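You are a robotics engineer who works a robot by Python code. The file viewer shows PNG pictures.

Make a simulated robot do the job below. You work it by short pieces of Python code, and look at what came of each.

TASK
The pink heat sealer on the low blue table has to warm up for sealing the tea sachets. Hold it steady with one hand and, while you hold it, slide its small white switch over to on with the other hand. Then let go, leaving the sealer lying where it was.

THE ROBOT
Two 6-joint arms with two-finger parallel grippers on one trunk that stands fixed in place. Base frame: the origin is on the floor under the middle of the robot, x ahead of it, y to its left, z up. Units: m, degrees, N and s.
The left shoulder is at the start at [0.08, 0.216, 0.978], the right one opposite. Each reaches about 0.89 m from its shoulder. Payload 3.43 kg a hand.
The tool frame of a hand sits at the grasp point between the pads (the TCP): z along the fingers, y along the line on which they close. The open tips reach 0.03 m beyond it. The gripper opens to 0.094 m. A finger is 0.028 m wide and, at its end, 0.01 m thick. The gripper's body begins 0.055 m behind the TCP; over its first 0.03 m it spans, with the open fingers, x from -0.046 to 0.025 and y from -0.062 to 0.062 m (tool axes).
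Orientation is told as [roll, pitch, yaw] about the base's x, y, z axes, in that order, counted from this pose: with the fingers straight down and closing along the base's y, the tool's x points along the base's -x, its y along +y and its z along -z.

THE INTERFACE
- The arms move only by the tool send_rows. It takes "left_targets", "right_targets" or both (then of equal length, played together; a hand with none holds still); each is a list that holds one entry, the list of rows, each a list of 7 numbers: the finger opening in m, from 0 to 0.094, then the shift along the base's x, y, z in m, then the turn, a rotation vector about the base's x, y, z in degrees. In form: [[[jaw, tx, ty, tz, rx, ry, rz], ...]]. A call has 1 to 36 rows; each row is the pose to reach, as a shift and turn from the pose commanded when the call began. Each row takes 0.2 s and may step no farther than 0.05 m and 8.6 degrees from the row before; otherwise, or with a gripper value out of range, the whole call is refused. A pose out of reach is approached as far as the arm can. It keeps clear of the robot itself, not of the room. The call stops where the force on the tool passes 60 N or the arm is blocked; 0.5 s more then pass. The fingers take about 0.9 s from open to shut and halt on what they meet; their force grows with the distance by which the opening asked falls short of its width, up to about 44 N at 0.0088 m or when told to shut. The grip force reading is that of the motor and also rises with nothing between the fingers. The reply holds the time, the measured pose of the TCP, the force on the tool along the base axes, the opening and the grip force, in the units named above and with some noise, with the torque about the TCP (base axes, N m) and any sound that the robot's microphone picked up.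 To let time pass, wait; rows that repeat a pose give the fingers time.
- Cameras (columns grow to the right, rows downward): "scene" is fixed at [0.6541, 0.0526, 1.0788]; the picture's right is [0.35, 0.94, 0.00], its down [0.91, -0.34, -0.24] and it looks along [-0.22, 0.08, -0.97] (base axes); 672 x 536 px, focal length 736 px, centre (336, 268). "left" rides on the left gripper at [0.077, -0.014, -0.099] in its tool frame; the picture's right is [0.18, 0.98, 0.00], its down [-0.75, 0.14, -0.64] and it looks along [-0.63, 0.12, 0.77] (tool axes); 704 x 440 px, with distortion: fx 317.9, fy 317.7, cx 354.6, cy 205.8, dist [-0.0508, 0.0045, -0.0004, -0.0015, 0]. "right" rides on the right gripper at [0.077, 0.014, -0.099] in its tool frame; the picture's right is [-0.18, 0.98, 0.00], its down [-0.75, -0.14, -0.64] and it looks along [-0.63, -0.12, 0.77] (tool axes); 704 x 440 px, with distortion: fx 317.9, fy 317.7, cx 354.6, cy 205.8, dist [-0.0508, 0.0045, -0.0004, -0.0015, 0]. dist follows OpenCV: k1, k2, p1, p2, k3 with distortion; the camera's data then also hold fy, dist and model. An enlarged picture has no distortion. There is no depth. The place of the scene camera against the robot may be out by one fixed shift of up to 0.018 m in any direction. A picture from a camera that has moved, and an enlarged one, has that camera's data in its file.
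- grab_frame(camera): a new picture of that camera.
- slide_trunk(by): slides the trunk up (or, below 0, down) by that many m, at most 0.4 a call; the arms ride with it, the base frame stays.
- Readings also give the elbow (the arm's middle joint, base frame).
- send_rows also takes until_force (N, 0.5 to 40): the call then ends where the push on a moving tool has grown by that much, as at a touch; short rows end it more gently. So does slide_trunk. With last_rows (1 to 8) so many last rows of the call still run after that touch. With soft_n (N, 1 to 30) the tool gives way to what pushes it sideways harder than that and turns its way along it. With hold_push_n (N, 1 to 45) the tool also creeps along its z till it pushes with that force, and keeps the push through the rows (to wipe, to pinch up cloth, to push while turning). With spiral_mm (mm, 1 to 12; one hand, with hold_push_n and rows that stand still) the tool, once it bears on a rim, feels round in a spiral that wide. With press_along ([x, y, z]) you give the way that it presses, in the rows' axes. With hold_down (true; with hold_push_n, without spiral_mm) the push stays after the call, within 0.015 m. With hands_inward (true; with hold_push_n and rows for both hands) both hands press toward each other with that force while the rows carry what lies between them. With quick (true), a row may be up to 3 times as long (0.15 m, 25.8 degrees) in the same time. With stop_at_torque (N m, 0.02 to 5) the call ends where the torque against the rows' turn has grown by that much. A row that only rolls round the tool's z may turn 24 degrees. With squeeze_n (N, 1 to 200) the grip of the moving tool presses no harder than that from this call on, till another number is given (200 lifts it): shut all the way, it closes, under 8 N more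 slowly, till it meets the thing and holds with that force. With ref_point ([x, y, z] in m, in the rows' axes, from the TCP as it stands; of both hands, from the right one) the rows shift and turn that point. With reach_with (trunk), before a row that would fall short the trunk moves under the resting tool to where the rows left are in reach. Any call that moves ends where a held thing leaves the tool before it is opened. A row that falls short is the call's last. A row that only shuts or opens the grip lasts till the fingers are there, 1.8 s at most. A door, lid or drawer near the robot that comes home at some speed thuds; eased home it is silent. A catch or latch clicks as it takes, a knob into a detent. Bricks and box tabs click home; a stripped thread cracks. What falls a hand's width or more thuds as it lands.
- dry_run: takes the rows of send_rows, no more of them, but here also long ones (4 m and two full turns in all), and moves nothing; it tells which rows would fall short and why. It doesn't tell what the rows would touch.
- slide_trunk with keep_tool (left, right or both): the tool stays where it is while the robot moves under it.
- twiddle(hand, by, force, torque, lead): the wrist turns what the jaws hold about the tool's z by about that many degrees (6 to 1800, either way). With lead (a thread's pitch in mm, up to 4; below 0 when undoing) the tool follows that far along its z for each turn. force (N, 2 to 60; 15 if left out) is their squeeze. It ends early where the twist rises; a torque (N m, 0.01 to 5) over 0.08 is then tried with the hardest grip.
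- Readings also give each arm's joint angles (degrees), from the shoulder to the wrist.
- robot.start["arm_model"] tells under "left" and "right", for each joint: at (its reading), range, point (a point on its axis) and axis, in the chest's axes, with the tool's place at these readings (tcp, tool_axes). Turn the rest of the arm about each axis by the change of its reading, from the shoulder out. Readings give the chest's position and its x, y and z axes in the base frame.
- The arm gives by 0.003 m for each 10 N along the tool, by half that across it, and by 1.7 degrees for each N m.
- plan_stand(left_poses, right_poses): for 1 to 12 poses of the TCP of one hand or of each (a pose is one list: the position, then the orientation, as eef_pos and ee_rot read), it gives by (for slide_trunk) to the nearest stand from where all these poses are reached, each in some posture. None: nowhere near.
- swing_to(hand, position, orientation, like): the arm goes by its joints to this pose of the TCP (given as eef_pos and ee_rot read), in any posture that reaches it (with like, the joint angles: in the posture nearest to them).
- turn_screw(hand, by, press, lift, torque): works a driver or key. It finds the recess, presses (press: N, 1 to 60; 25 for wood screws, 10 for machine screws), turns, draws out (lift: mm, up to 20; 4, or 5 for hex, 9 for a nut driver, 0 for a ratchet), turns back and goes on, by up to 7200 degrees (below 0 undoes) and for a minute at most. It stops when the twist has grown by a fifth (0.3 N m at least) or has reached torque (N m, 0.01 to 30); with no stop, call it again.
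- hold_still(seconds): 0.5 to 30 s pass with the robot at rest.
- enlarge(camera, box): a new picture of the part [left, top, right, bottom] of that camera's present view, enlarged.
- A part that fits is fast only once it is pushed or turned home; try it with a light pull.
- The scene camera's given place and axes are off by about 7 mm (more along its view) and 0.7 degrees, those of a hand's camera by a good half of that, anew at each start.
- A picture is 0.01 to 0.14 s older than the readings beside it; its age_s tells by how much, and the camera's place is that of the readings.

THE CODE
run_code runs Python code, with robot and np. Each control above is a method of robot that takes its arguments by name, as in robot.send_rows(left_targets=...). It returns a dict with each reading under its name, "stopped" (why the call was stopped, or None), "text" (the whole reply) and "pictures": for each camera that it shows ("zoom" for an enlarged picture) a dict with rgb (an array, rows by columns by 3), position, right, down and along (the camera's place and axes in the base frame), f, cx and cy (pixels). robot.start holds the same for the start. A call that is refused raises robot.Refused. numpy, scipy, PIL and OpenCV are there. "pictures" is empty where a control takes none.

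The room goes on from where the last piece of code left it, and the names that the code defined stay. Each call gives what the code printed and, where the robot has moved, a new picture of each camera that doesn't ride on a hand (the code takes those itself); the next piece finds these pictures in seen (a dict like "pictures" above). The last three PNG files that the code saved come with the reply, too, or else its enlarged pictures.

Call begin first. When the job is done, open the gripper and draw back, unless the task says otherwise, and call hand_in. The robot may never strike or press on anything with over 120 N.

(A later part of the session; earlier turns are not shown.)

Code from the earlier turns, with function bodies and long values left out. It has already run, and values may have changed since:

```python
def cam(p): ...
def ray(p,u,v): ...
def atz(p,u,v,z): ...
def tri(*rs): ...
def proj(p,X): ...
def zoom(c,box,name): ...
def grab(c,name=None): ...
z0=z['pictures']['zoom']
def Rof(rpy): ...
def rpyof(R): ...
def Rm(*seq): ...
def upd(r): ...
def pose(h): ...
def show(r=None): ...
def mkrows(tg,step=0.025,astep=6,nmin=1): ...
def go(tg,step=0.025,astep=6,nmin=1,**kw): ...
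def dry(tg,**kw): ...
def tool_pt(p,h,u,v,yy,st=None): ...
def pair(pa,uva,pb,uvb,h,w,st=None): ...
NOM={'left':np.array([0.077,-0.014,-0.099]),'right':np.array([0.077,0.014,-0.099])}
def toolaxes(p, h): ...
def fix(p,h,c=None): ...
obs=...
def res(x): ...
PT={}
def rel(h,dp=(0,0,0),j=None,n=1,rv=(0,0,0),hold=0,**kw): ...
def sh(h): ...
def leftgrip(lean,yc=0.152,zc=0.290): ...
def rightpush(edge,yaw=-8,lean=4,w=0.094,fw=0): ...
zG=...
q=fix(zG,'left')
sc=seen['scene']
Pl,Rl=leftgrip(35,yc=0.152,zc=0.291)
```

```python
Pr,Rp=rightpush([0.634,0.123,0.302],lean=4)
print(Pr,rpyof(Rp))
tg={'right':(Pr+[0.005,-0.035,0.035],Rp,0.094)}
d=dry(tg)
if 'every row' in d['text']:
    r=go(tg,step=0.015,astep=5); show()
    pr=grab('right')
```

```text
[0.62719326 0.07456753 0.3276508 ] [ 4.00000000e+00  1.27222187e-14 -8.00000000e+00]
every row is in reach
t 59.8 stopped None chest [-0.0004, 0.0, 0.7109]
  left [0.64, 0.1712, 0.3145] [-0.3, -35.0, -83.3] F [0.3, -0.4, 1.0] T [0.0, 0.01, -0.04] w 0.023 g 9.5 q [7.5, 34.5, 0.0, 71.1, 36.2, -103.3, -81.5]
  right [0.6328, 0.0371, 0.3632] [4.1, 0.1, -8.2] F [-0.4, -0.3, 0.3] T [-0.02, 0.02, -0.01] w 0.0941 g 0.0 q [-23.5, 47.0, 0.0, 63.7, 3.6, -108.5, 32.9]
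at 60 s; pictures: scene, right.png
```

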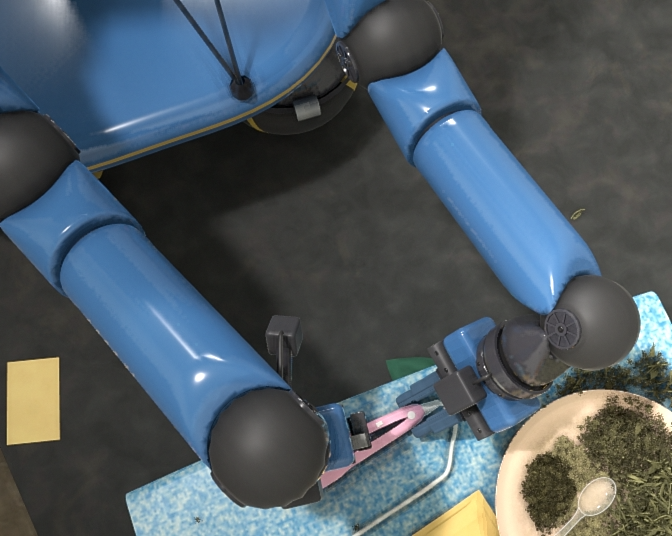

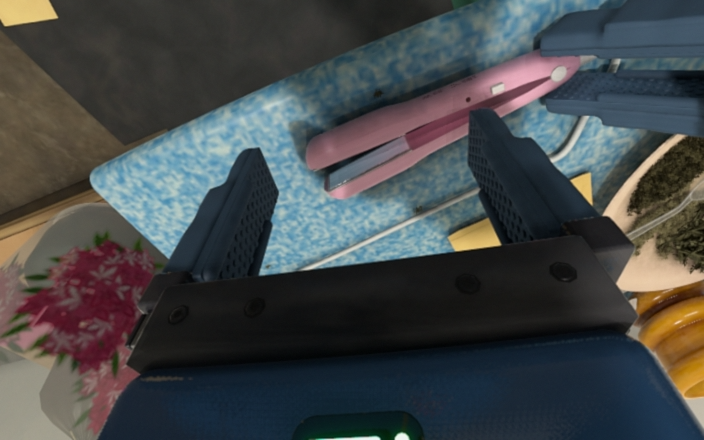

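```python
zI0=zoom('right',[440,55,560,130],'zI0.png')
r=go({'right':(Pr+[0,0,0.013],Rp,0.094)},step=0.005,until_force=3); show()
pr=grab('right')
zI=zoom('right',[410,65,530,140],'zI.png')
def edge():
    P,R=pose('right'); return P+0.029*R[:,2]+0.047*R[:,1]
print('edge',edge())
for n in PT: print(n,proj(fix(zI0,'right'),PT[n]).round(0),proj(fix(zI,'right'),PT[n]).round(0))
```

```text
t 62.0 stopped None chest [-0.0003, 0.0, 0.7109]
  left [0.64, 0.1712, 0.3144] [-0.3, -35.0, -83.3] F [-0.2, -0.6, 1.5] T [0.0, 0.0, -0.01] w 0.023 g 9.3 q [7.5, 34.5, 0.0, 71.1, 36.2, -103.3, -81.5]
  right [0.627, 0.0754, 0.341] [4.0, 0.1, -7.5] F [0.7, 0.5, -0.7] T [0.02, -0.01, -0.02] w 0.0941 g 0.1 q [-27.0, 48.3, 0.0, 57.0, 3.4, -102.9, 35.3]
edge [0.63333945 0.12389587 0.31534924]
led [170. 274.] [ 24. 524.]
sw [345. 214.] [201. 471.]
crumb [-330.  238.] [-478.  455.]
hinge [696. 122.] [571. 380.]
at 62 s; pictures: scene, zI0.png, right.png, zI.png
```

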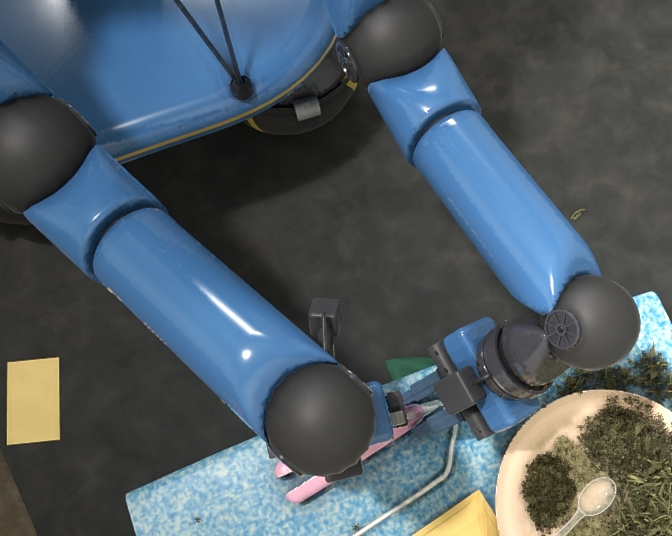

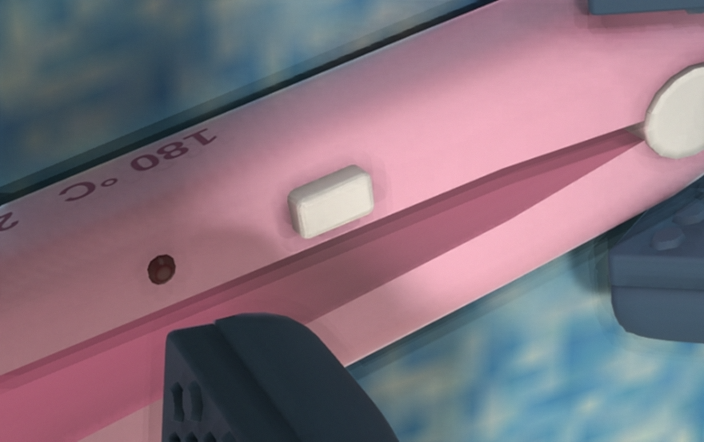

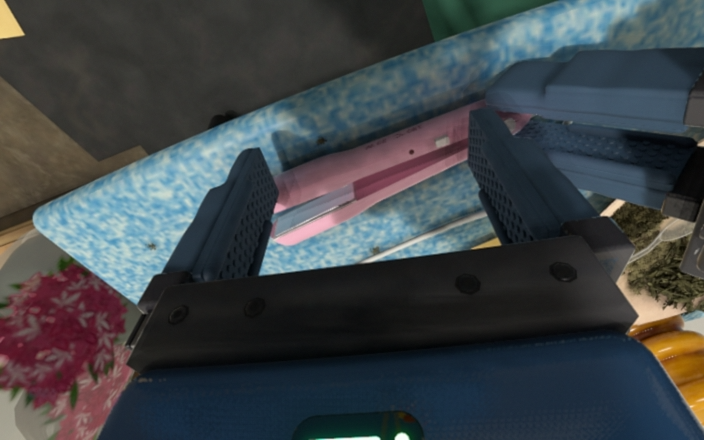

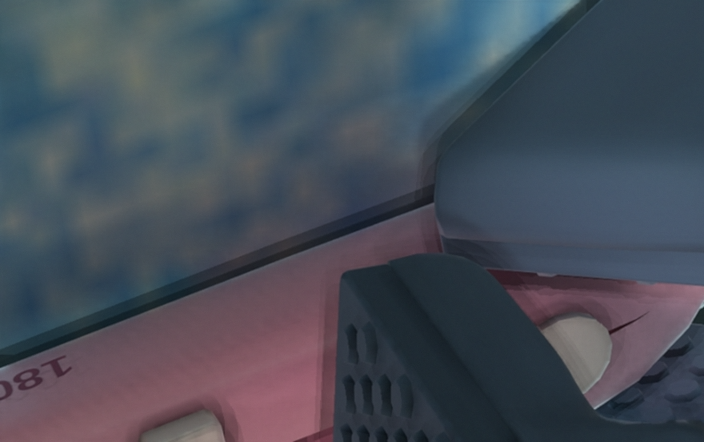

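```python
rel('right',(0.0005,-0.001,-0.008),n=4,until_force=2.5); sh('right'); print(edge())
rel('right',(0,0,-0.008),n=16,until_force=2); sh('right'); print(edge())
r=upd(robot.hold_still(seconds=0.8)); show(); print(edge())
zJ=zoom('right',[400,75,520,150],'zJ.png')
zJl=zoom('left',[290,130,410,230],'zJl.png')
```

```text
t 63.3 None right [0.6277, 0.0764, 0.3326] [4.1, 0.1, -7.5] F [0.2, 0.7, 0.3] T [-0.02, 0.01, -0.02] w 0.0941 g 0.1 []
[0.63404543 0.12494017 0.30703464]
t 66.3 stopped in row 12 (right hand): the force on the tool changed by as much as was asked; the commanded pose now lies on the row's line, as far along as the tool got right [0.628, 0.076, 0.3294] [4.1, 0.1, -7.5] F [-0.4, -0.9, -1.0] T [0.0, 0.0, 0.04] w 0.0941 g 0.0 []
[0.63434543 0.12454017 0.30383464]
t 67.1 stopped None chest [-0.0002, 0.0001, 0.7109]
  left [0.6409, 0.1703, 0.3167] [-0.2, -35.0, -83.2] F [0.6, -0.3, -1.1] T [0.01, -0.01, 0.0] w 0.023 g 9.2 q [7.4, 34.5, 0.0, 71.3, 36.1, -103.5, -81.3]
  right [0.628, 0.076, 0.3293] [4.1, 0.1, -7.5] F [0.0, 0.1, -0.1] T [-0.02, 0.02, 0.01] w 0.0941 g 0.1 q [-26.8, 48.1, 0.0, 55.3, 3.4, -101.1, 35.1]
[0.63434543 0.12454017 0.30373464]
at 67 s; pictures: scene, zJ.png, zJl.png
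```

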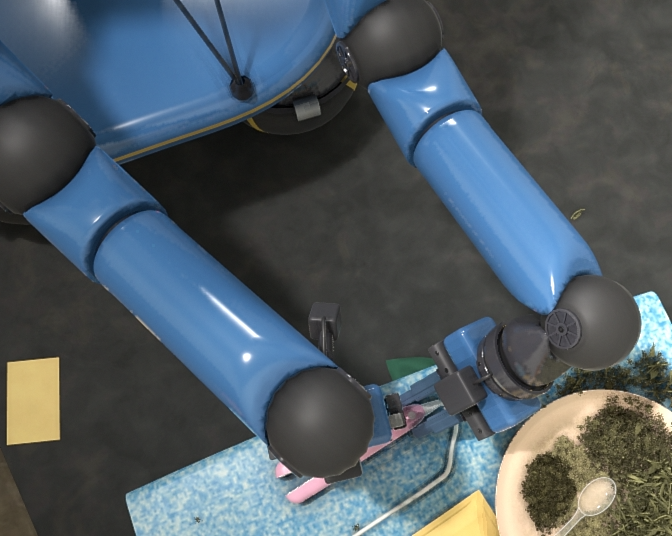

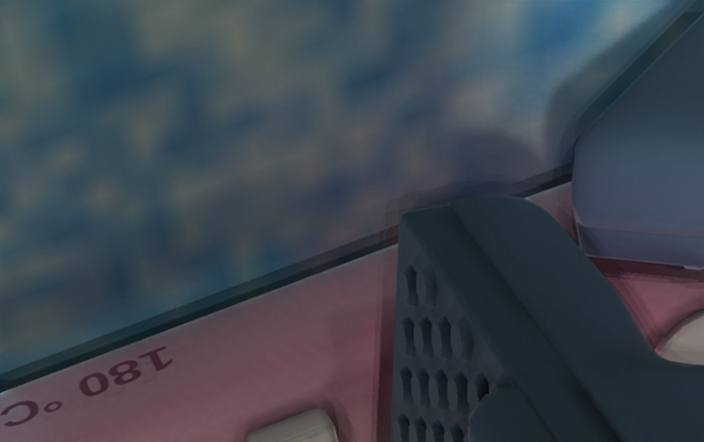

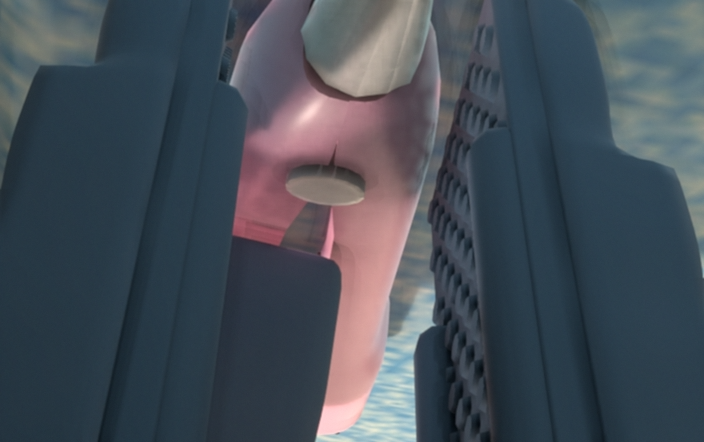

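```python
rel('left',(0,0,-0.002),n=2,hold=2); show()
r=upd(robot.hold_still(seconds=1.0)); show(); print(edge())
zJ=zoom('right',[410,100,510,162],'zJ.png')
zJl=zoom('left',[290,130,410,205],'zJl.png')
```

```text
t 67.9 stopped None chest [-0.0003, 0.0001, 0.7109]
  left [0.6404, 0.17, 0.316] [-0.2, -35.0, -83.3] F [-0.3, 0.8, 0.4] T [0.03, 0.01, 0.0] w 0.023 g 9.2 q [7.5, 34.5, 0.0, 71.0, 36.1, -103.2, -81.5]
  right [0.628, 0.076, 0.3294] [4.1, 0.1, -7.5] F [0.6, -0.6, -0.8] T [-0.01, -0.02, 0.02] w 0.0941 g 0.1 q [-26.8, 48.1, 0.0, 55.3, 3.4, -101.1, 35.1]
t 68.9 stopped None chest [-0.0003, 0.0001, 0.7109]
  left [0.6404, 0.17, 0.316] [-0.2, -35.0, -83.3] F [0.2, -0.2, -0.3] T [0.01, 0.03, 0.01] w 0.023 g 9.6 q [7.5, 34.5, 0.0, 71.0, 36.1, -103.2, -81.5]
  right [0.628, 0.076, 0.3294] [4.1, 0.1, -7.5] F [-0.1, 0.0, -0.3] T [0.0, -0.06, 0.0] w 0.0941 g 0.0 q [-26.8, 48.1, 0.0, 55.3, 3.4, -101.1, 35.1]
[0.63434543 0.12454017 0.30383464]
at 69 s; pictures: scene, zJ.png, zJl.png
```

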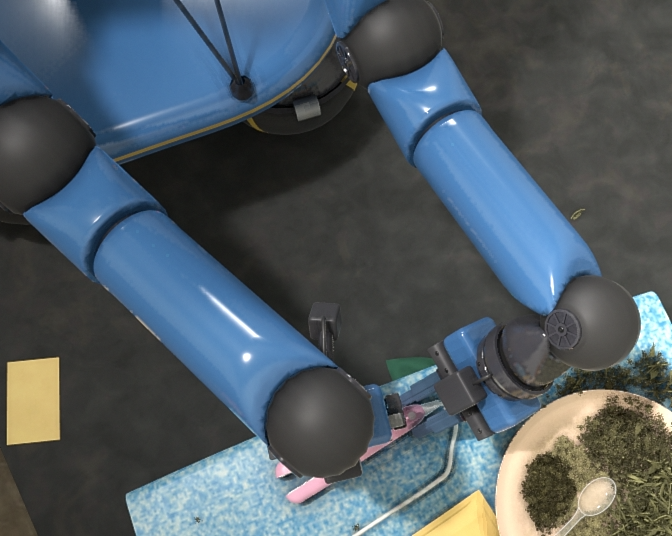

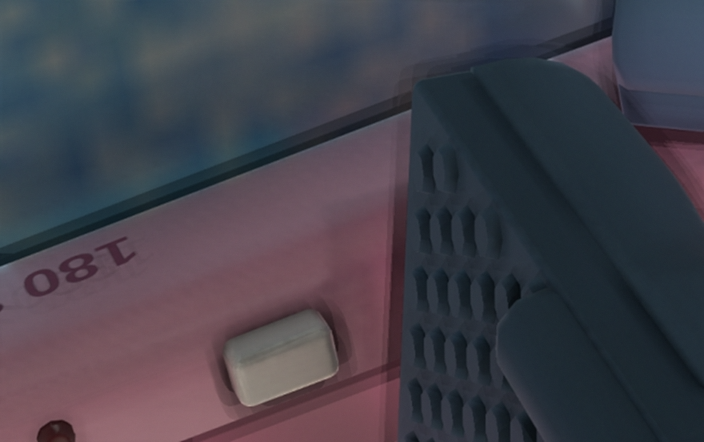

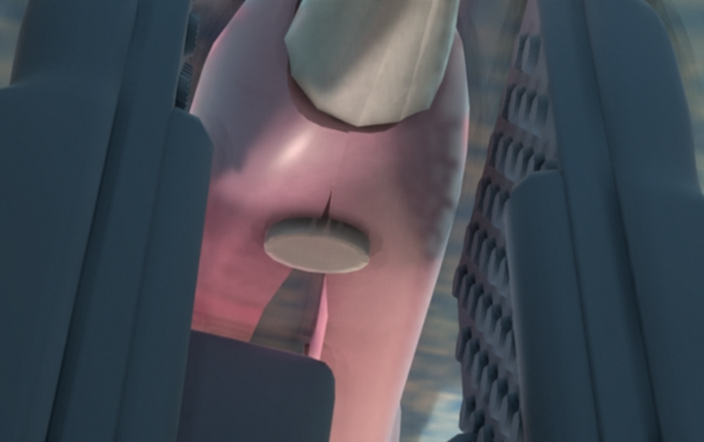

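```python
rel('left',(0,0,-0.0015),n=1,hold=4); show()
for i in range(6):
    r=rel('right',(0,0,-0.0007),n=1,hold=4); print(edge().round(4),r['right_force'],r['right_ft_torque'],r['left_eef_pos'],r['left_force'])
    if r['right_force'][2]>0.9: break
r=upd(robot.hold_still(seconds=1.0)); show(); print(edge())
zJ=zoom('right',[410,100,510,162],'zJ.png')
zJl=zoom('left',[290,130,410,205],'zJl.png')
```

```text
t 70.0 stopped None chest [-0.0005, 0.0, 0.7109]
  left [0.6404, 0.1696, 0.3159] [0.0, -35.2, -83.3] F [-0.7, -0.1, 3.2] T [-0.05, 0.03, 0.0] w 0.023 g 9.7 q [7.5, 34.5, 0.0, 70.9, 36.3, -103.1, -81.6]
  right [0.6279, 0.0758, 0.3296] [4.1, 0.1, -7.5] F [-0.5, 0.6, 0.0] T [0.02, -0.02, -0.02] w 0.0941 g 0.0 q [-26.8, 48.1, 0.0, 55.3, 3.4, -101.1, 35.1]
[0.6334 0.1222 0.3033] [0.1, -0.9, -0.2] [-0.01, -0.02, 0.0] [0.6404, 0.1696, 0.3159] [-0.5, -0.4, 2.6]
[0.634  0.1235 0.3014] [0.4, 0.1, 0.4] [-0.03, -0.02, -0.01] [0.6404, 0.1696, 0.3159] [-0.7, -0.4, 2.9]
[0.634  0.1235 0.3015] [0.5, -0.7, -0.3] [-0.02, 0.02, -0.01] [0.6405, 0.1696, 0.3159] [-0.2, 0.3, 2.4]
[0.634  0.124  0.3031] [-1.0, 0.7, 1.2] [0.09, 0.01, 0.0] [0.6405, 0.1696, 0.3159] [-1.2, 0.6, 3.0]
t 75.4 stopped None chest [-0.0006, 0.0, 0.7109]
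  left [0.6405, 0.1696, 0.3159] [0.0, -35.2, -83.3] F [0.2, -0.1, 2.4] T [-0.07, -0.01, 0.01] w 0.023 g 9.3 q [7.5, 34.5, 0.0, 70.9, 36.3, -103.1, -81.6]
  right [0.6276, 0.0755, 0.3286] [4.1, 0.0, -7.5] F [-0.3, 0.0, 1.1] T [0.09, 0.01, -0.03] w 0.0941 g 0.1 q [-26.8, 48.0, 0.0, 55.2, 3.5, -100.7, 35.0]
[0.63398967 0.12403434 0.3030346 ]
at 75 s; pictures: scene, zJ.png, zJl.png
```

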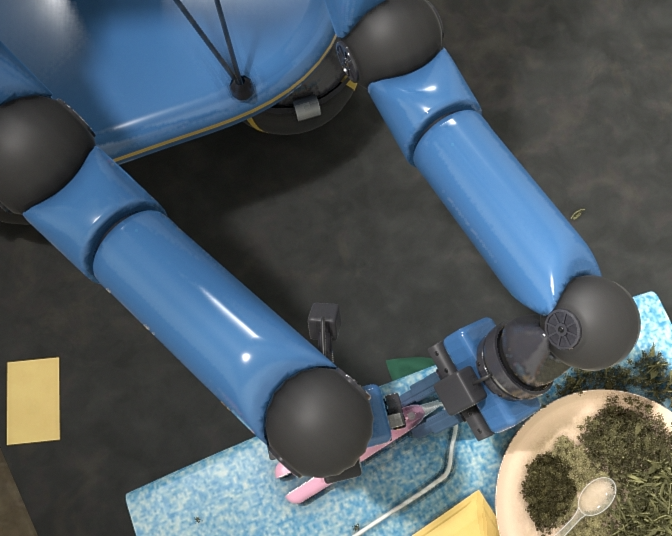

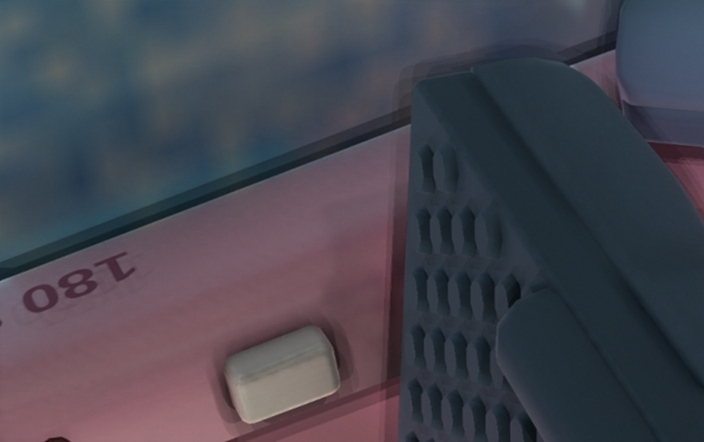

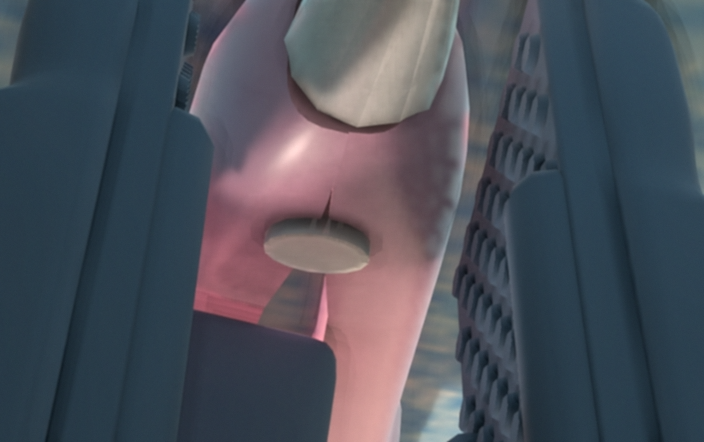

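```python
dv=np.array([0.07,-0.997,0])
def heard(r): return [l for l in r['text'].split('\n') if 'heard' in l.lower()]
for i in range(10):
    r=rel('right',dv*0.001,n=1,hold=3); print(i,edge().round(4),r['right_force'],r['right_ft_torque'],r['left_eef_pos'],r['left_force'],r['left_grasp_force'],heard(r))
    if r['right_force'][1]>4.5 or heard(r) or r['stopped']: break
zJ=zoom('right',[400,110,500,172],'zJ.png')
zJl=zoom('left',[290,130,410,205],'zJl.png')
```

```text
0 [0.634 0.124 0.303] [-0.8, 0.9, 1.2] [0.09, -0.04, 0.1] [0.6405, 0.1696, 0.3159] [0.3, 0.5, 1.8] 8.9 []
1 [0.6339 0.1227 0.3014] [0.3, 0.8, 1.3] [0.04, -0.01, 0.03] [0.6405, 0.1696, 0.3159] [0.5, -1.4, 2.3] 9.5 []
2 [0.6348 0.1206 0.3031] [0.6, 0.7, 0.2] [0.02, 0.03, 0.06] [0.6405, 0.1696, 0.3159] [0.9, 0.3, 3.0] 8.6 []
3 [0.6343 0.1203 0.3027] [0.2, 0.6, 0.4] [0.03, 0.02, -0.03] [0.6405, 0.1696, 0.3159] [0.4, -0.1, 3.0] 8.7 []
4 [0.6351 0.1205 0.3035] [-0.7, 2.9, 1.9] [0.15, 0.04, 0.08] [0.6403, 0.1699, 0.3141] [0.6, -1.3, 3.3] 9.0 []
5 [0.6339 0.1198 0.303 ] [0.2, 4.1, 1.9] [0.18, -0.04, 0.01] [0.6409, 0.1692, 0.3158] [-0.4, -1.7, 3.3] 8.9 []
6 [0.6339 0.1194 0.303 ] [2.1, 4.6, 1.6] [0.15, -0.01, 0.01] [0.6408, 0.1689, 0.3158] [-0.7, -3.7, 3.3] 9.1 []
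at 82 s; pictures: scene, zJ.png, zJl.png
```

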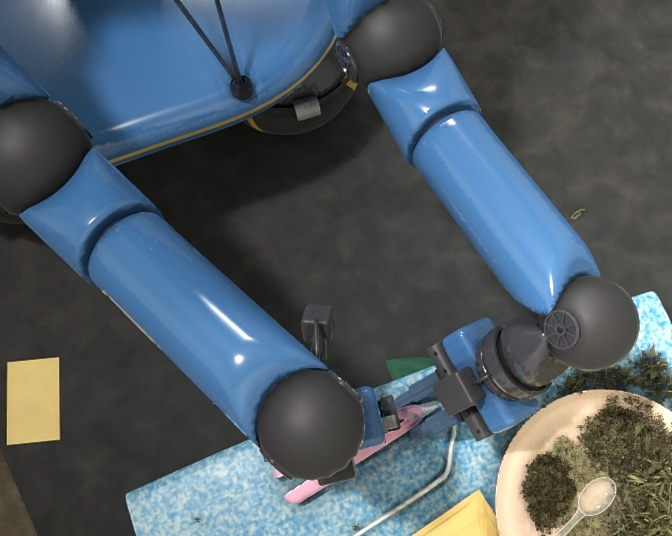

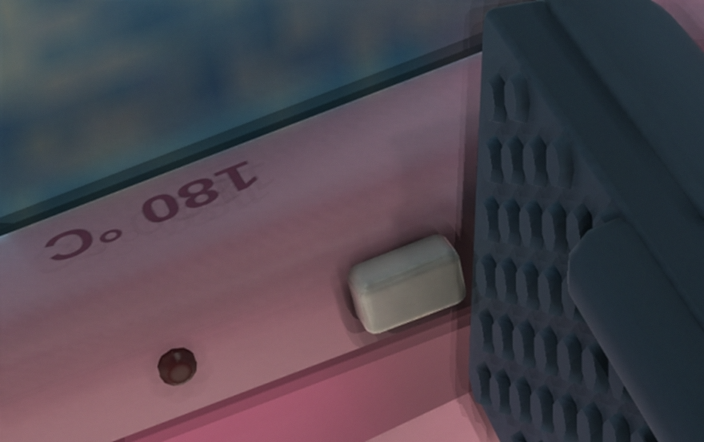

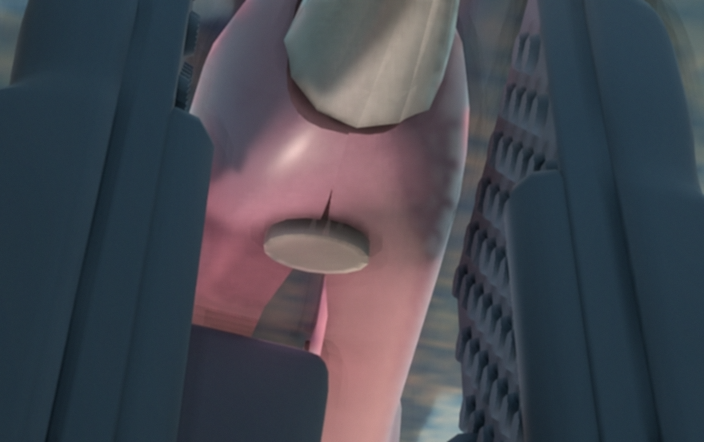

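```python
for i in range(6):
    r=rel('right',dv*0.0008,n=1,hold=3); print(i,edge().round(4),r['right_force'],r['right_ft_torque'],r['left_eef_pos'],r['left_force'],r['left_grasp_force'],heard(r))
    if r['right_force'][1]>7.3 or heard(r) or r['stopped']: break
zJ=zoom('right',[400,110,500,172],'zJ.png')
zJl=zoom('left',[290,130,410,205],'zJl.png')
```

```text
0 [0.635  0.1177 0.3026] [0.7, 6.8, 1.0] [0.18, -0.03, 0.02] [0.6421, 0.168, 0.3138] [-0.5, -4.4, 2.9] 9.0 []
1 [0.6348 0.1173 0.3025] [0.0, 6.4, -0.1] [0.2, -0.03, 0.08] [0.6421, 0.1676, 0.3137] [-0.3, -4.9, 2.1] 8.8 []
2 [0.6343 0.1179 0.3025] [1.1, 7.1, 1.0] [0.26, -0.01, 0.09] [0.6421, 0.1675, 0.3137] [0.1, -5.8, 2.3] 9.1 []
3 [0.6346 0.1175 0.3025] [-0.2, 6.6, 0.6] [0.24, 0.03, 0.16] [0.6404, 0.167, 0.3148] [0.2, -6.7, 3.4] 9.8 []
4 [0.6357 0.1163 0.3018] [-0.3, 7.4, 1.4] [0.22, -0.03, 0.09] [0.6403, 0.1667, 0.3146] [0.3, -5.9, 2.2] 8.6 []
at 86 s; pictures: scene, zJ.png, zJl.png
```

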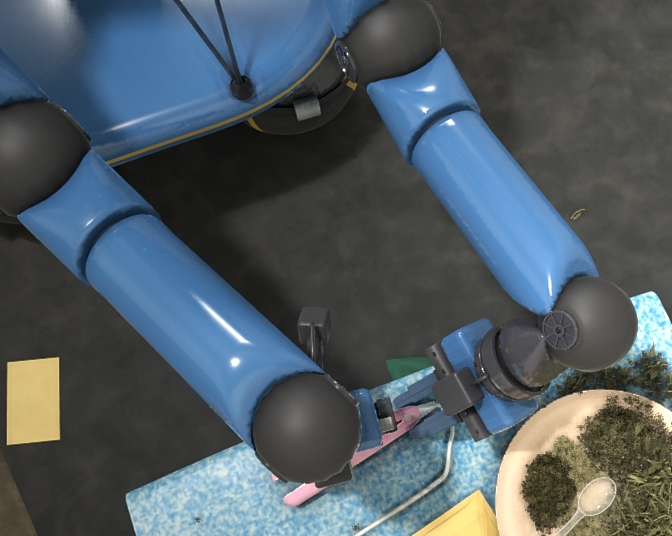

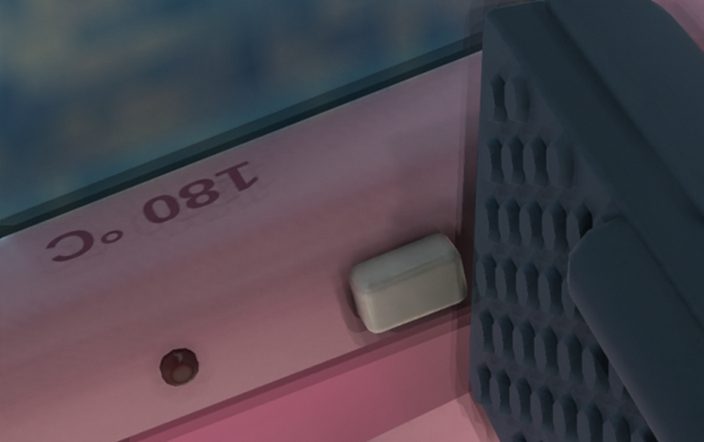

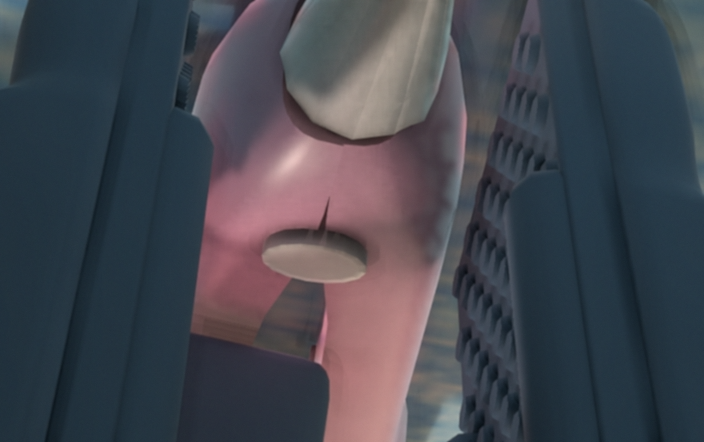

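```python
r=rel('right',-dv*0.008+[0,0,0.001],n=8,hold=2); show()
r=rel('right',(0,0,0.009),n=3,hold=1); show()
Pr,Rp=rightpush([0.6345,0.096,0.311],lean=1)
r=go({'right':(Pr,Rp,0.094)},step=0.005); show(); print(edge())
r=upd(robot.hold_still(seconds=0.8)); show()
pr=grab('right')
zK=zoom('right',[420,65,560,153],'zK.png')
```

```text
t 88.3 stopped None chest [-0.0005, 0.0, 0.7109]
  left [0.6404, 0.1697, 0.315] [-0.1, -35.2, -83.3] F [-0.8, -1.0, 3.1] T [-0.11, 0.01, 0.03] w 0.023 g 9.4 q [7.4, 34.5, 0.0, 70.9, 36.3, -103.1, -81.6]
  right [0.6288, 0.0716, 0.3271] [4.0, -0.1, -7.6] F [-0.1, -0.3, -0.1] T [0.01, -0.01, -0.05] w 0.0941 g 0.0 q [-26.5, 47.7, 0.0, 55.8, 3.4, -101.1, 34.8]
t 89.3 stopped None chest [-0.0005, 0.0, 0.7109]
  left [0.6404, 0.1697, 0.315] [-0.1, -35.2, -83.3] F [-0.8, 0.3, 3.1] T [-0.08, -0.01, -0.01] w 0.023 g 8.9 q [7.4, 34.5, 0.0, 70.9, 36.3, -103.1, -81.5]
  right [0.6273, 0.0725, 0.3364] [4.0, -0.1, -7.5] F [0.6, 0.5, 0.6] T [-0.03, 0.0, -0.01] w 0.0941 g 0.0 q [-26.5, 48.0, 0.0, 56.9, 3.4, -102.5, 34.9]
t 90.7 stopped None chest [-0.0005, 0.0, 0.7109]
  left [0.6405, 0.1697, 0.315] [-0.1, -35.2, -83.3] F [-0.3, -0.5, 3.1] T [-0.08, 0.03, -0.01] w 0.023 g 8.7 q [7.4, 34.5, 0.0, 70.9, 36.3, -103.1, -81.5]
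  right [0.6285, 0.0484, 0.3386] [1.0, 0.2, -8.2] F [-0.3, 0.0, 0.1] T [0.03, -0.01, 0.01] w 0.0941 g 0.0 q [-25.4, 47.3, 0.0, 58.6, 1.0, -105.5, 33.9]
[0.63517738 0.09542737 0.31042485]
t 91.5 stopped None chest [-0.0005, 0.0, 0.7109]
  left [0.6405, 0.1697, 0.315] [-0.1, -35.2, -83.3] F [-1.6, -0.7, 3.2] T [-0.09, 0.0, 0.01] w 0.023 g 8.9 q [7.4, 34.5, 0.0, 70.9, 36.3, -103.1, -81.5]
  right [0.6284, 0.0486, 0.3386] [1.0, 0.2, -8.2] F [-0.3, 0.5, 0.7] T [-0.04, 0.02, -0.02] w 0.0941 g 0.1 q [-25.4, 47.3, 0.0, 58.5, 0.9, -105.5, 33.9]
at 91 s; pictures: scene, right.png, zK.png
```

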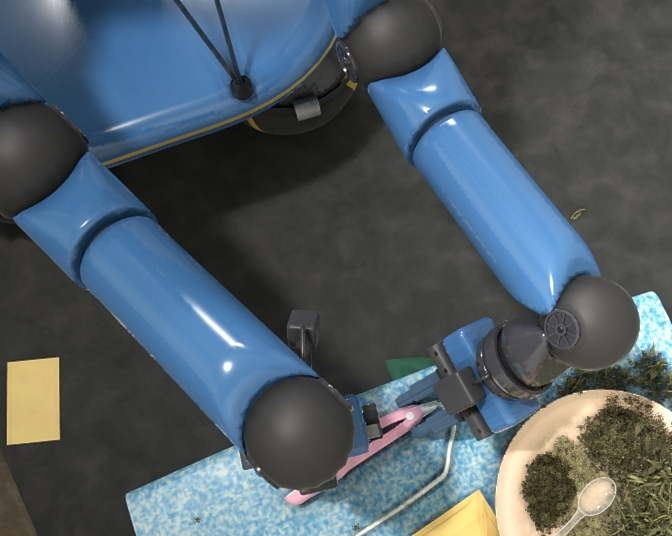

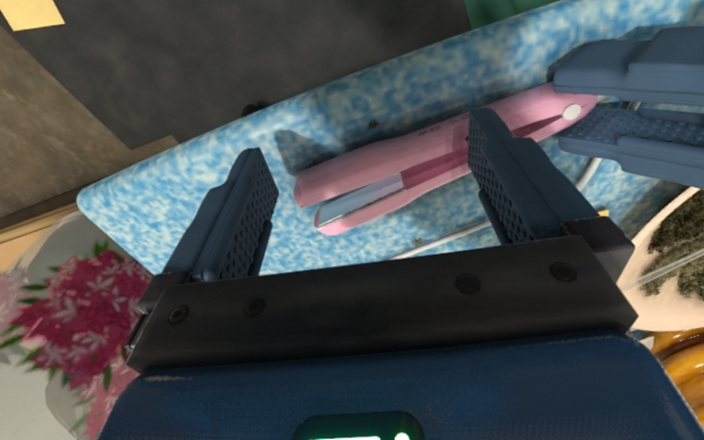

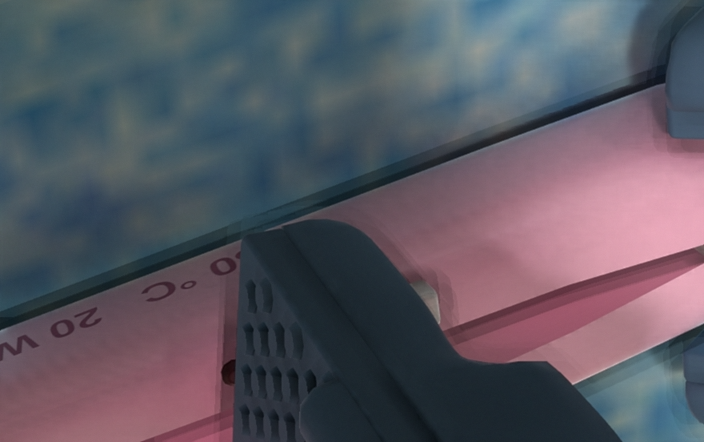

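```python
r=rel('right',(0,0.001,-0.005),n=3,hold=2); print(edge().round(4),r['right_force'])
for i in range(9):
    r=rel('right',(0,0,-0.0008),n=1,hold=4); print(edge().round(4),r['right_force'],r['right_ft_torque'],r['left_eef_pos'],r['left_force'],heard(r))
    if r['right_force'][2]>1.2 and r['right_ft_torque'][0]>0.03: break
r=upd(robot.hold_still(seconds=1.0)); show(); print(edge())
zK=zoom('right',[420,65,560,153],'zK.png')
zJl=zoom('left',[290,140,410,215],'zJl.png')
```

```text
[0.6348 0.0961 0.3068] [-0.4, -0.3, 0.2]
[0.636  0.0985 0.3063] [0.6, 0.7, 0.5] [-0.01, -0.02, 0.01] [0.6405, 0.1697, 0.315] [0.0, -1.0, 3.4] []
[0.6344 0.096  0.3034] [-0.4, 0.4, 0.2] [0.02, -0.03, 0.02] [0.6405, 0.1697, 0.315] [-1.3, -1.0, 3.4] []
[0.6343 0.0973 0.3032] [0.5, -0.1, 0.6] [0.02, -0.02, -0.02] [0.6405, 0.1697, 0.315] [-1.7, -0.6, 1.8] []
[0.6343 0.0973 0.3032] [-0.2, -0.5, -0.2] [-0.03, -0.02, 0.03] [0.6405, 0.1697, 0.315] [-0.7, -0.7, 3.1] []
[0.6355 0.0971 0.3021] [0.6, 0.2, 0.6] [0.02, -0.01, -0.03] [0.6405, 0.1697, 0.315] [0.2, -0.7, 3.0] []
[0.6345 0.0959 0.3023] [-1.7, 0.3, 2.4] [0.09, 0.01, 0.06] [0.6405, 0.1697, 0.3149] [-1.5, -0.9, 3.5] []
t 100.1 stopped None chest [-0.0007, 0.0, 0.7109]
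  left [0.6406, 0.1697, 0.3149] [-0.1, -35.2, -83.3] F [0.3, -0.5, 4.0] T [-0.07, 0.0, 0.03] w 0.023 g 8.6 q [7.4, 34.5, 0.0, 70.9, 36.3, -103.0, -81.5]
  right [0.628, 0.0488, 0.3303] [1.2, 0.2, -8.1] F [-1.6, -0.5, 1.7] T [0.14, 0.0, 0.07] w 0.0941 g 0.0 q [-25.5, 47.1, 0.0, 57.3, 1.2, -104.0, 33.8]
[0.63460968 0.09593595 0.30229082]
at 100 s; pictures: scene, zK.png, zJl.png
```

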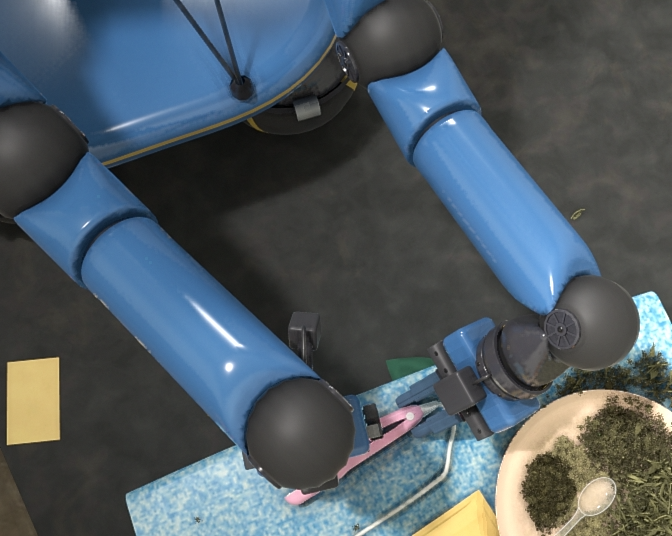

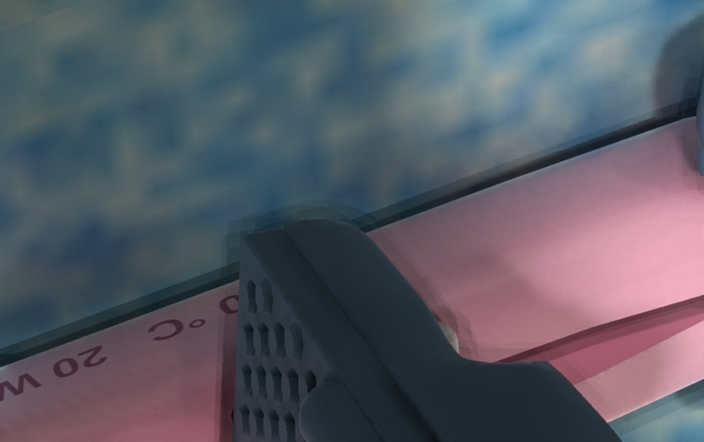

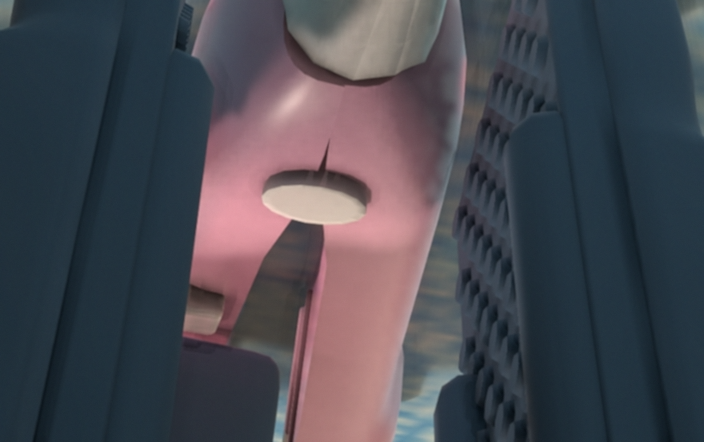

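```python
for i in range(16):
    r=rel('right',-dv*0.001,n=1,hold=3); print(i,edge().round(4),r['right_force'],r['right_ft_torque'],r['left_eef_pos'],r['left_force'],r['left_grasp_force'],heard(r))
    if r['right_force'][1]<-6.8 or heard(r) or r['stopped']: break
zK=zoom('right',[410,75,550,163],'zK.png')
zJl=zoom('left',[290,140,410,215],'zJl.png')
```

```text
0 [0.6345 0.096  0.3023] [-2.6, -0.5, 2.2] [0.13, 0.01, 0.1] [0.6406, 0.1697, 0.3149] [0.3, 0.2, 2.0] 9.2 []
1 [0.6353 0.0987 0.3031] [-0.7, -2.4, 3.7] [0.07, -0.03, 0.04] [0.6407, 0.1699, 0.3149] [-0.4, -0.2, 2.8] 9.3 []
2 [0.6359 0.0997 0.3026] [0.3, 0.5, 2.2] [0.02, -0.02, -0.03] [0.6407, 0.17, 0.315] [0.4, 0.2, 4.6] 8.9 []
3 [0.6361 0.0998 0.3025] [-0.7, -0.1, 2.9] [0.1, 0.0, 0.02] [0.6406, 0.17, 0.3149] [1.0, -0.1, 2.9] 8.7 []
4 [0.6363 0.1014 0.3032] [-0.5, -2.7, 2.8] [0.1, -0.03, -0.02] [0.6407, 0.1701, 0.3149] [0.5, -0.1, 2.4] 8.4 []
5 [0.6362 0.1019 0.3032] [0.2, -2.7, 3.5] [0.06, -0.05, -0.03] [0.6402, 0.1697, 0.3158] [0.8, 1.9, 2.9] 8.9 []
6 [0.6353 0.1033 0.3034] [-1.3, -1.2, 2.6] [0.07, -0.01, 0.05] [0.6403, 0.1698, 0.3158] [-0.1, 0.3, 3.6] 9.1 []
7 [0.6359 0.1047 0.3022] [-0.5, -2.4, 3.1] [0.08, 0.01, 0.01] [0.6403, 0.1698, 0.3158] [0.7, 2.0, 2.9] 9.0 []
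8 [0.6356 0.1058 0.3027] [0.9, -1.5, 2.7] [0.04, -0.05, -0.03] [0.6403, 0.1697, 0.3158] [0.8, 1.5, 3.5] 8.7 []
9 [0.6346 0.1069 0.3024] [0.1, 0.1, 1.0] [0.03, -0.02, -0.02] [0.6403, 0.1698, 0.3158] [-1.6, 2.0, 3.4] 8.4 ['heard: click']
at 109 s; pictures: scene, zK.png, zJl.png
```

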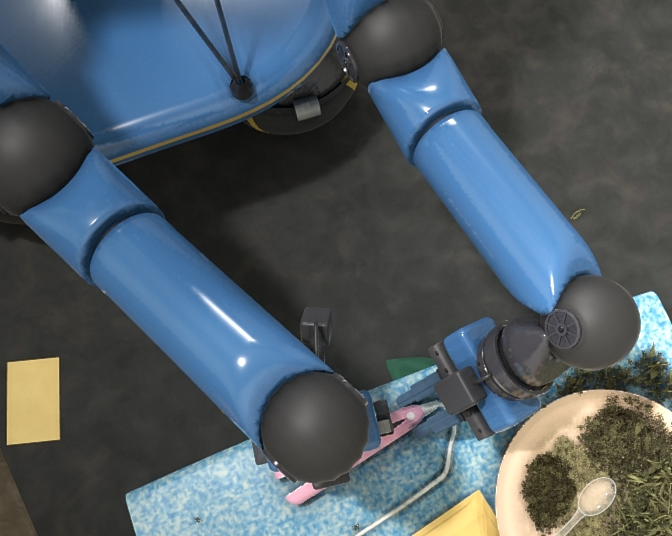

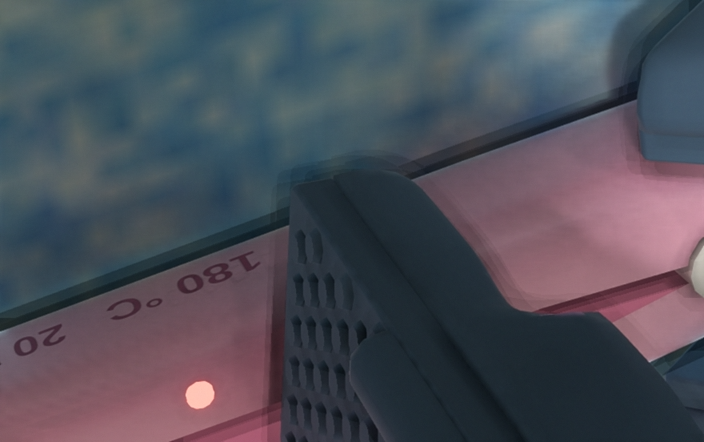

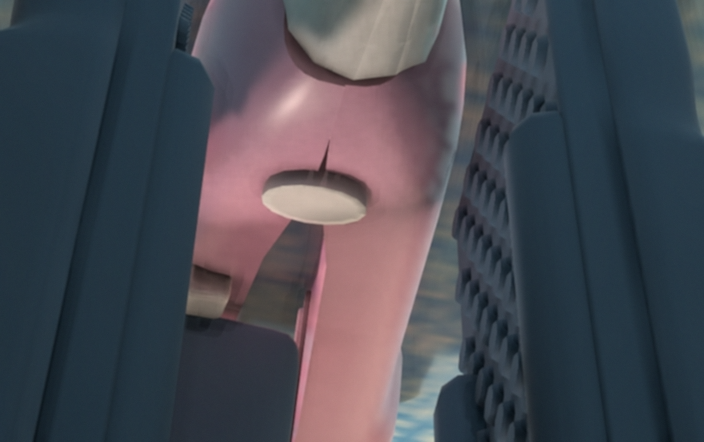

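```python
for i in range(5):
    r=rel('right',-dv*0.001,n=1,hold=3); print(i,edge().round(4),r['right_force'],r['right_ft_torque'],r['left_eef_pos'],r['left_force'],r['left_grasp_force'],heard(r))
    if r['right_force'][1]<-3.8 or heard(r) or r['stopped']: break
r=rel('right',dv*0.004+[0,0,0.002],n=4,hold=1); print(edge().round(4),r['right_force'],heard(r))
r=rel('right',(0,-0.003,0.02),n=5); print(edge().round(4),r['right_force'],heard(r))
r=rel('right',(0,-0.02,0.015),n=4,hold=1); show(); print(heard(r))
zK=zoom('right',[430,45,570,133],'zK.png')
```

```text
0 [0.6331 0.1072 0.3008] [0.8, -0.5, 0.7] [0.04, -0.01, -0.03] [0.6402, 0.1697, 0.3158] [-0.2, 1.8, 4.7] 9.3 []
1 [0.6331 0.1075 0.3008] [-1.9, -1.8, 2.6] [0.06, -0.02, 0.01] [0.6402, 0.1697, 0.3158] [-0.5, 1.6, 2.6] 8.7 []
2 [0.634  0.1087 0.3017] [0.1, -3.4, 0.3] [-0.03, -0.02, -0.07] [0.6403, 0.17, 0.3158] [0.5, 2.4, 2.9] 8.4 []
3 [0.634  0.1088 0.3017] [-0.6, -3.0, 1.3] [-0.05, 0.0, -0.03] [0.6403, 0.1701, 0.3158] [0.2, 2.7, 3.1] 8.9 []
4 [0.634  0.1092 0.3032] [0.0, -3.9, 1.3] [-0.13, 0.01, -0.05] [0.6402, 0.1717, 0.314] [0.6, 2.9, 2.8] 8.6 []
[0.6346 0.107  0.3022] [0.6, 0.3, -0.3] []
[0.6352 0.1038 0.3246] [0.4, -0.1, 0.8] []
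t 117.2 stopped None chest [-0.0005, 0.0, 0.7109]
  left [0.6406, 0.1703, 0.314] [-0.1, -35.1, -83.2] F [-0.3, 1.1, 3.8] T [-0.08, -0.02, 0.01] w 0.023 g 8.9 q [7.5, 34.5, 0.0, 70.9, 36.2, -103.1, -81.6]
  right [0.627, 0.0382, 0.3665] [1.0, 0.3, -8.2] F [-0.7, 1.1, 0.3] T [-0.03, -0.02, 0.01] w 0.094 g 0.1 q [-24.5, 47.2, 0.0, 63.8, 1.0, -110.6, 33.1]
[]
at 117 s; pictures: scene, zK.png
```

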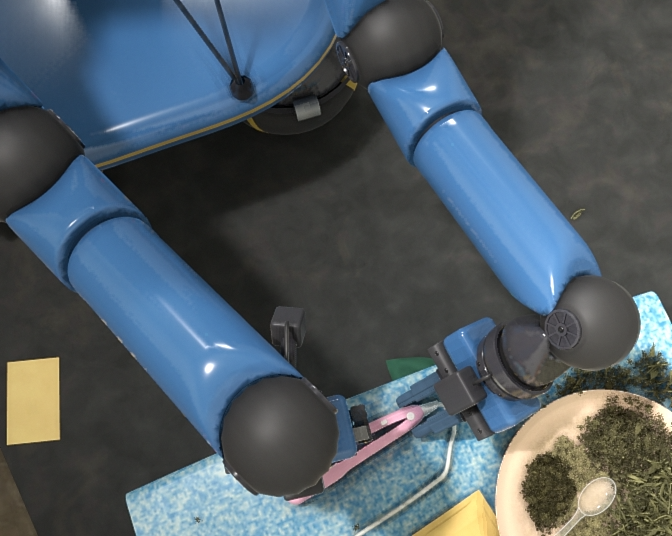

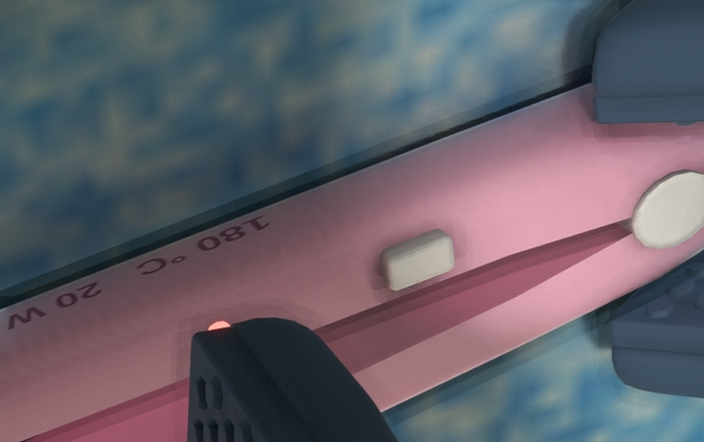

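```python
tg={'right':([0.57,-0.08,0.44],Rm(('y',-35)),0.094)}
d=dry(tg)
if 'every row' in d['text']:
    r=go(tg,step=0.015,astep=4); sh('right')
r=rel('left',j=0.030,hold=2); sh('left')
r=rel('left',j=0.046,hold=2); sh('left')
r=rel('left',(0,0.008,0.06),n=8); sh('left')
zL=zoom('scene',[260,380,470,520],'zL.png')
```

```text
every row is in reach
t 119.9 None right [0.5704, -0.0811, 0.4409] [0.1, -35.3, -0.2] F [-0.3, -0.3, 0.5] T [-0.02, -0.01, -0.01] w 0.094 g 0.1 []
t 120.8 None left [0.6404, 0.1708, 0.3125] [-0.2, -35.1, -83.3] F [-0.3, -1.2, 0.6] T [0.01, -0.03, -0.01] w 0.0302 g 0.0 []
t 122.0 None left [0.6405, 0.1709, 0.3123] [-0.2, -35.1, -83.2] F [0.0, -0.5, -0.4] T [0.0, -0.02, -0.01] w 0.0461 g 0.0 []
t 124.1 None left [0.6405, 0.1779, 0.3733] [-0.1, -35.1, -83.2] F [0.8, 0.5, 1.3] T [-0.01, 0.02, -0.02] w 0.0461 g 0.1 []
at 124 s; pictures: scene, zL.png
```

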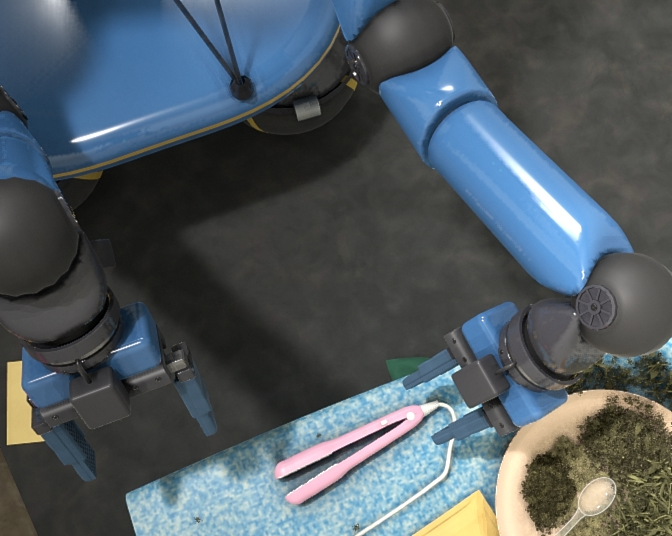

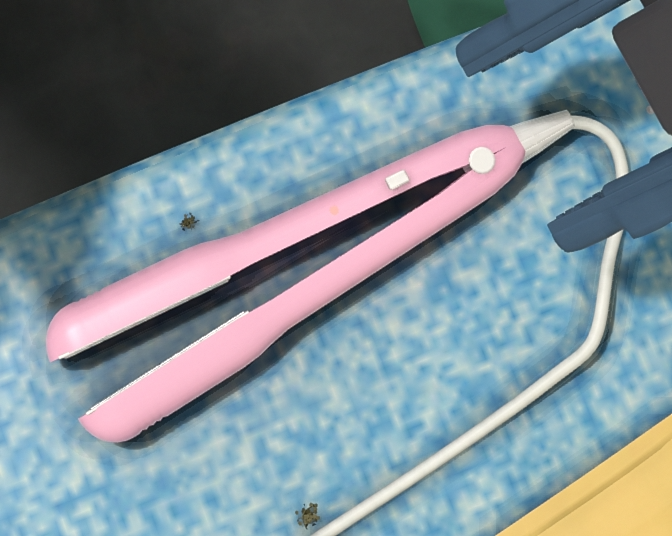

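```python
tg={'left':([0.60,0.21,0.42],Rm(('z',-60),('x',-20),('y',-25)),0.094)}
d=dry(tg)
if 'every row' in d['text']: r=go(tg,step=0.015,astep=4); sh('left')
tg={'left':([0.565,0.23,0.445],Rm(('y',-35)),0.094)}
d=dry(tg)
if 'every row' in d['text']: r=go(tg,step=0.015,astep=5); sh('left')
r=upd(robot.hold_still(seconds=3)); show(); print(heard(r))
zM=zoom('scene',[260,380,470,520],'zM.png')
zN=zoom('scene',[345,395,425,455],'zN.png')
for n,a,b in [('hinge',(483,157),(482,160)),('plate tip',(62,352),(61,358)),('switch',(381,185),(398,180))]:
    print(n,((atz(zM,*b,0.30)-atz(z0,*a,0.30))*1000).round(1),'mm')
```

```text
every row is in reach
t 125.9 None left [0.5988, 0.2089, 0.42] [13.9, -28.8, -68.1] F [-0.7, 1.1, -0.3] T [0.04, 0.03, -0.04] w 0.0937 g 0.0 []
every row is in reach
t 128.9 None left [0.5649, 0.2313, 0.4458] [-0.1, -35.1, 0.1] F [0.9, 0.5, -0.2] T [0.0, 0.02, 0.04] w 0.0937 g 0.2 []
t 131.9 stopped None chest [-0.0003, 0.0, 0.7109]
  left [0.5651, 0.2311, 0.4455] [0.1, -35.0, -0.1] F [-0.3, 0.0, 0.8] T [0.0, 0.02, -0.02] w 0.0937 g 0.1 q [2.4, 18.4, 0.0, 125.1, 1.6, -108.5, -1.6]
  right [0.5707, -0.0809, 0.4407] [0.1, -35.1, -0.2] F [1.0, -0.5, -0.1] T [0.01, 0.0, -0.03] w 0.094 g 0.0 q [-20.0, 21.2, 0.0, 119.3, -11.9, -106.7, 13.3]
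[]
hinge [ 0.8 -0.7  0. ] mm
plate tip [ 1.6 -0.9  0. ] mm
switch [0.5 5.7 0. ] mm
at 132 s; pictures: scene, zM.png, zN.png
```

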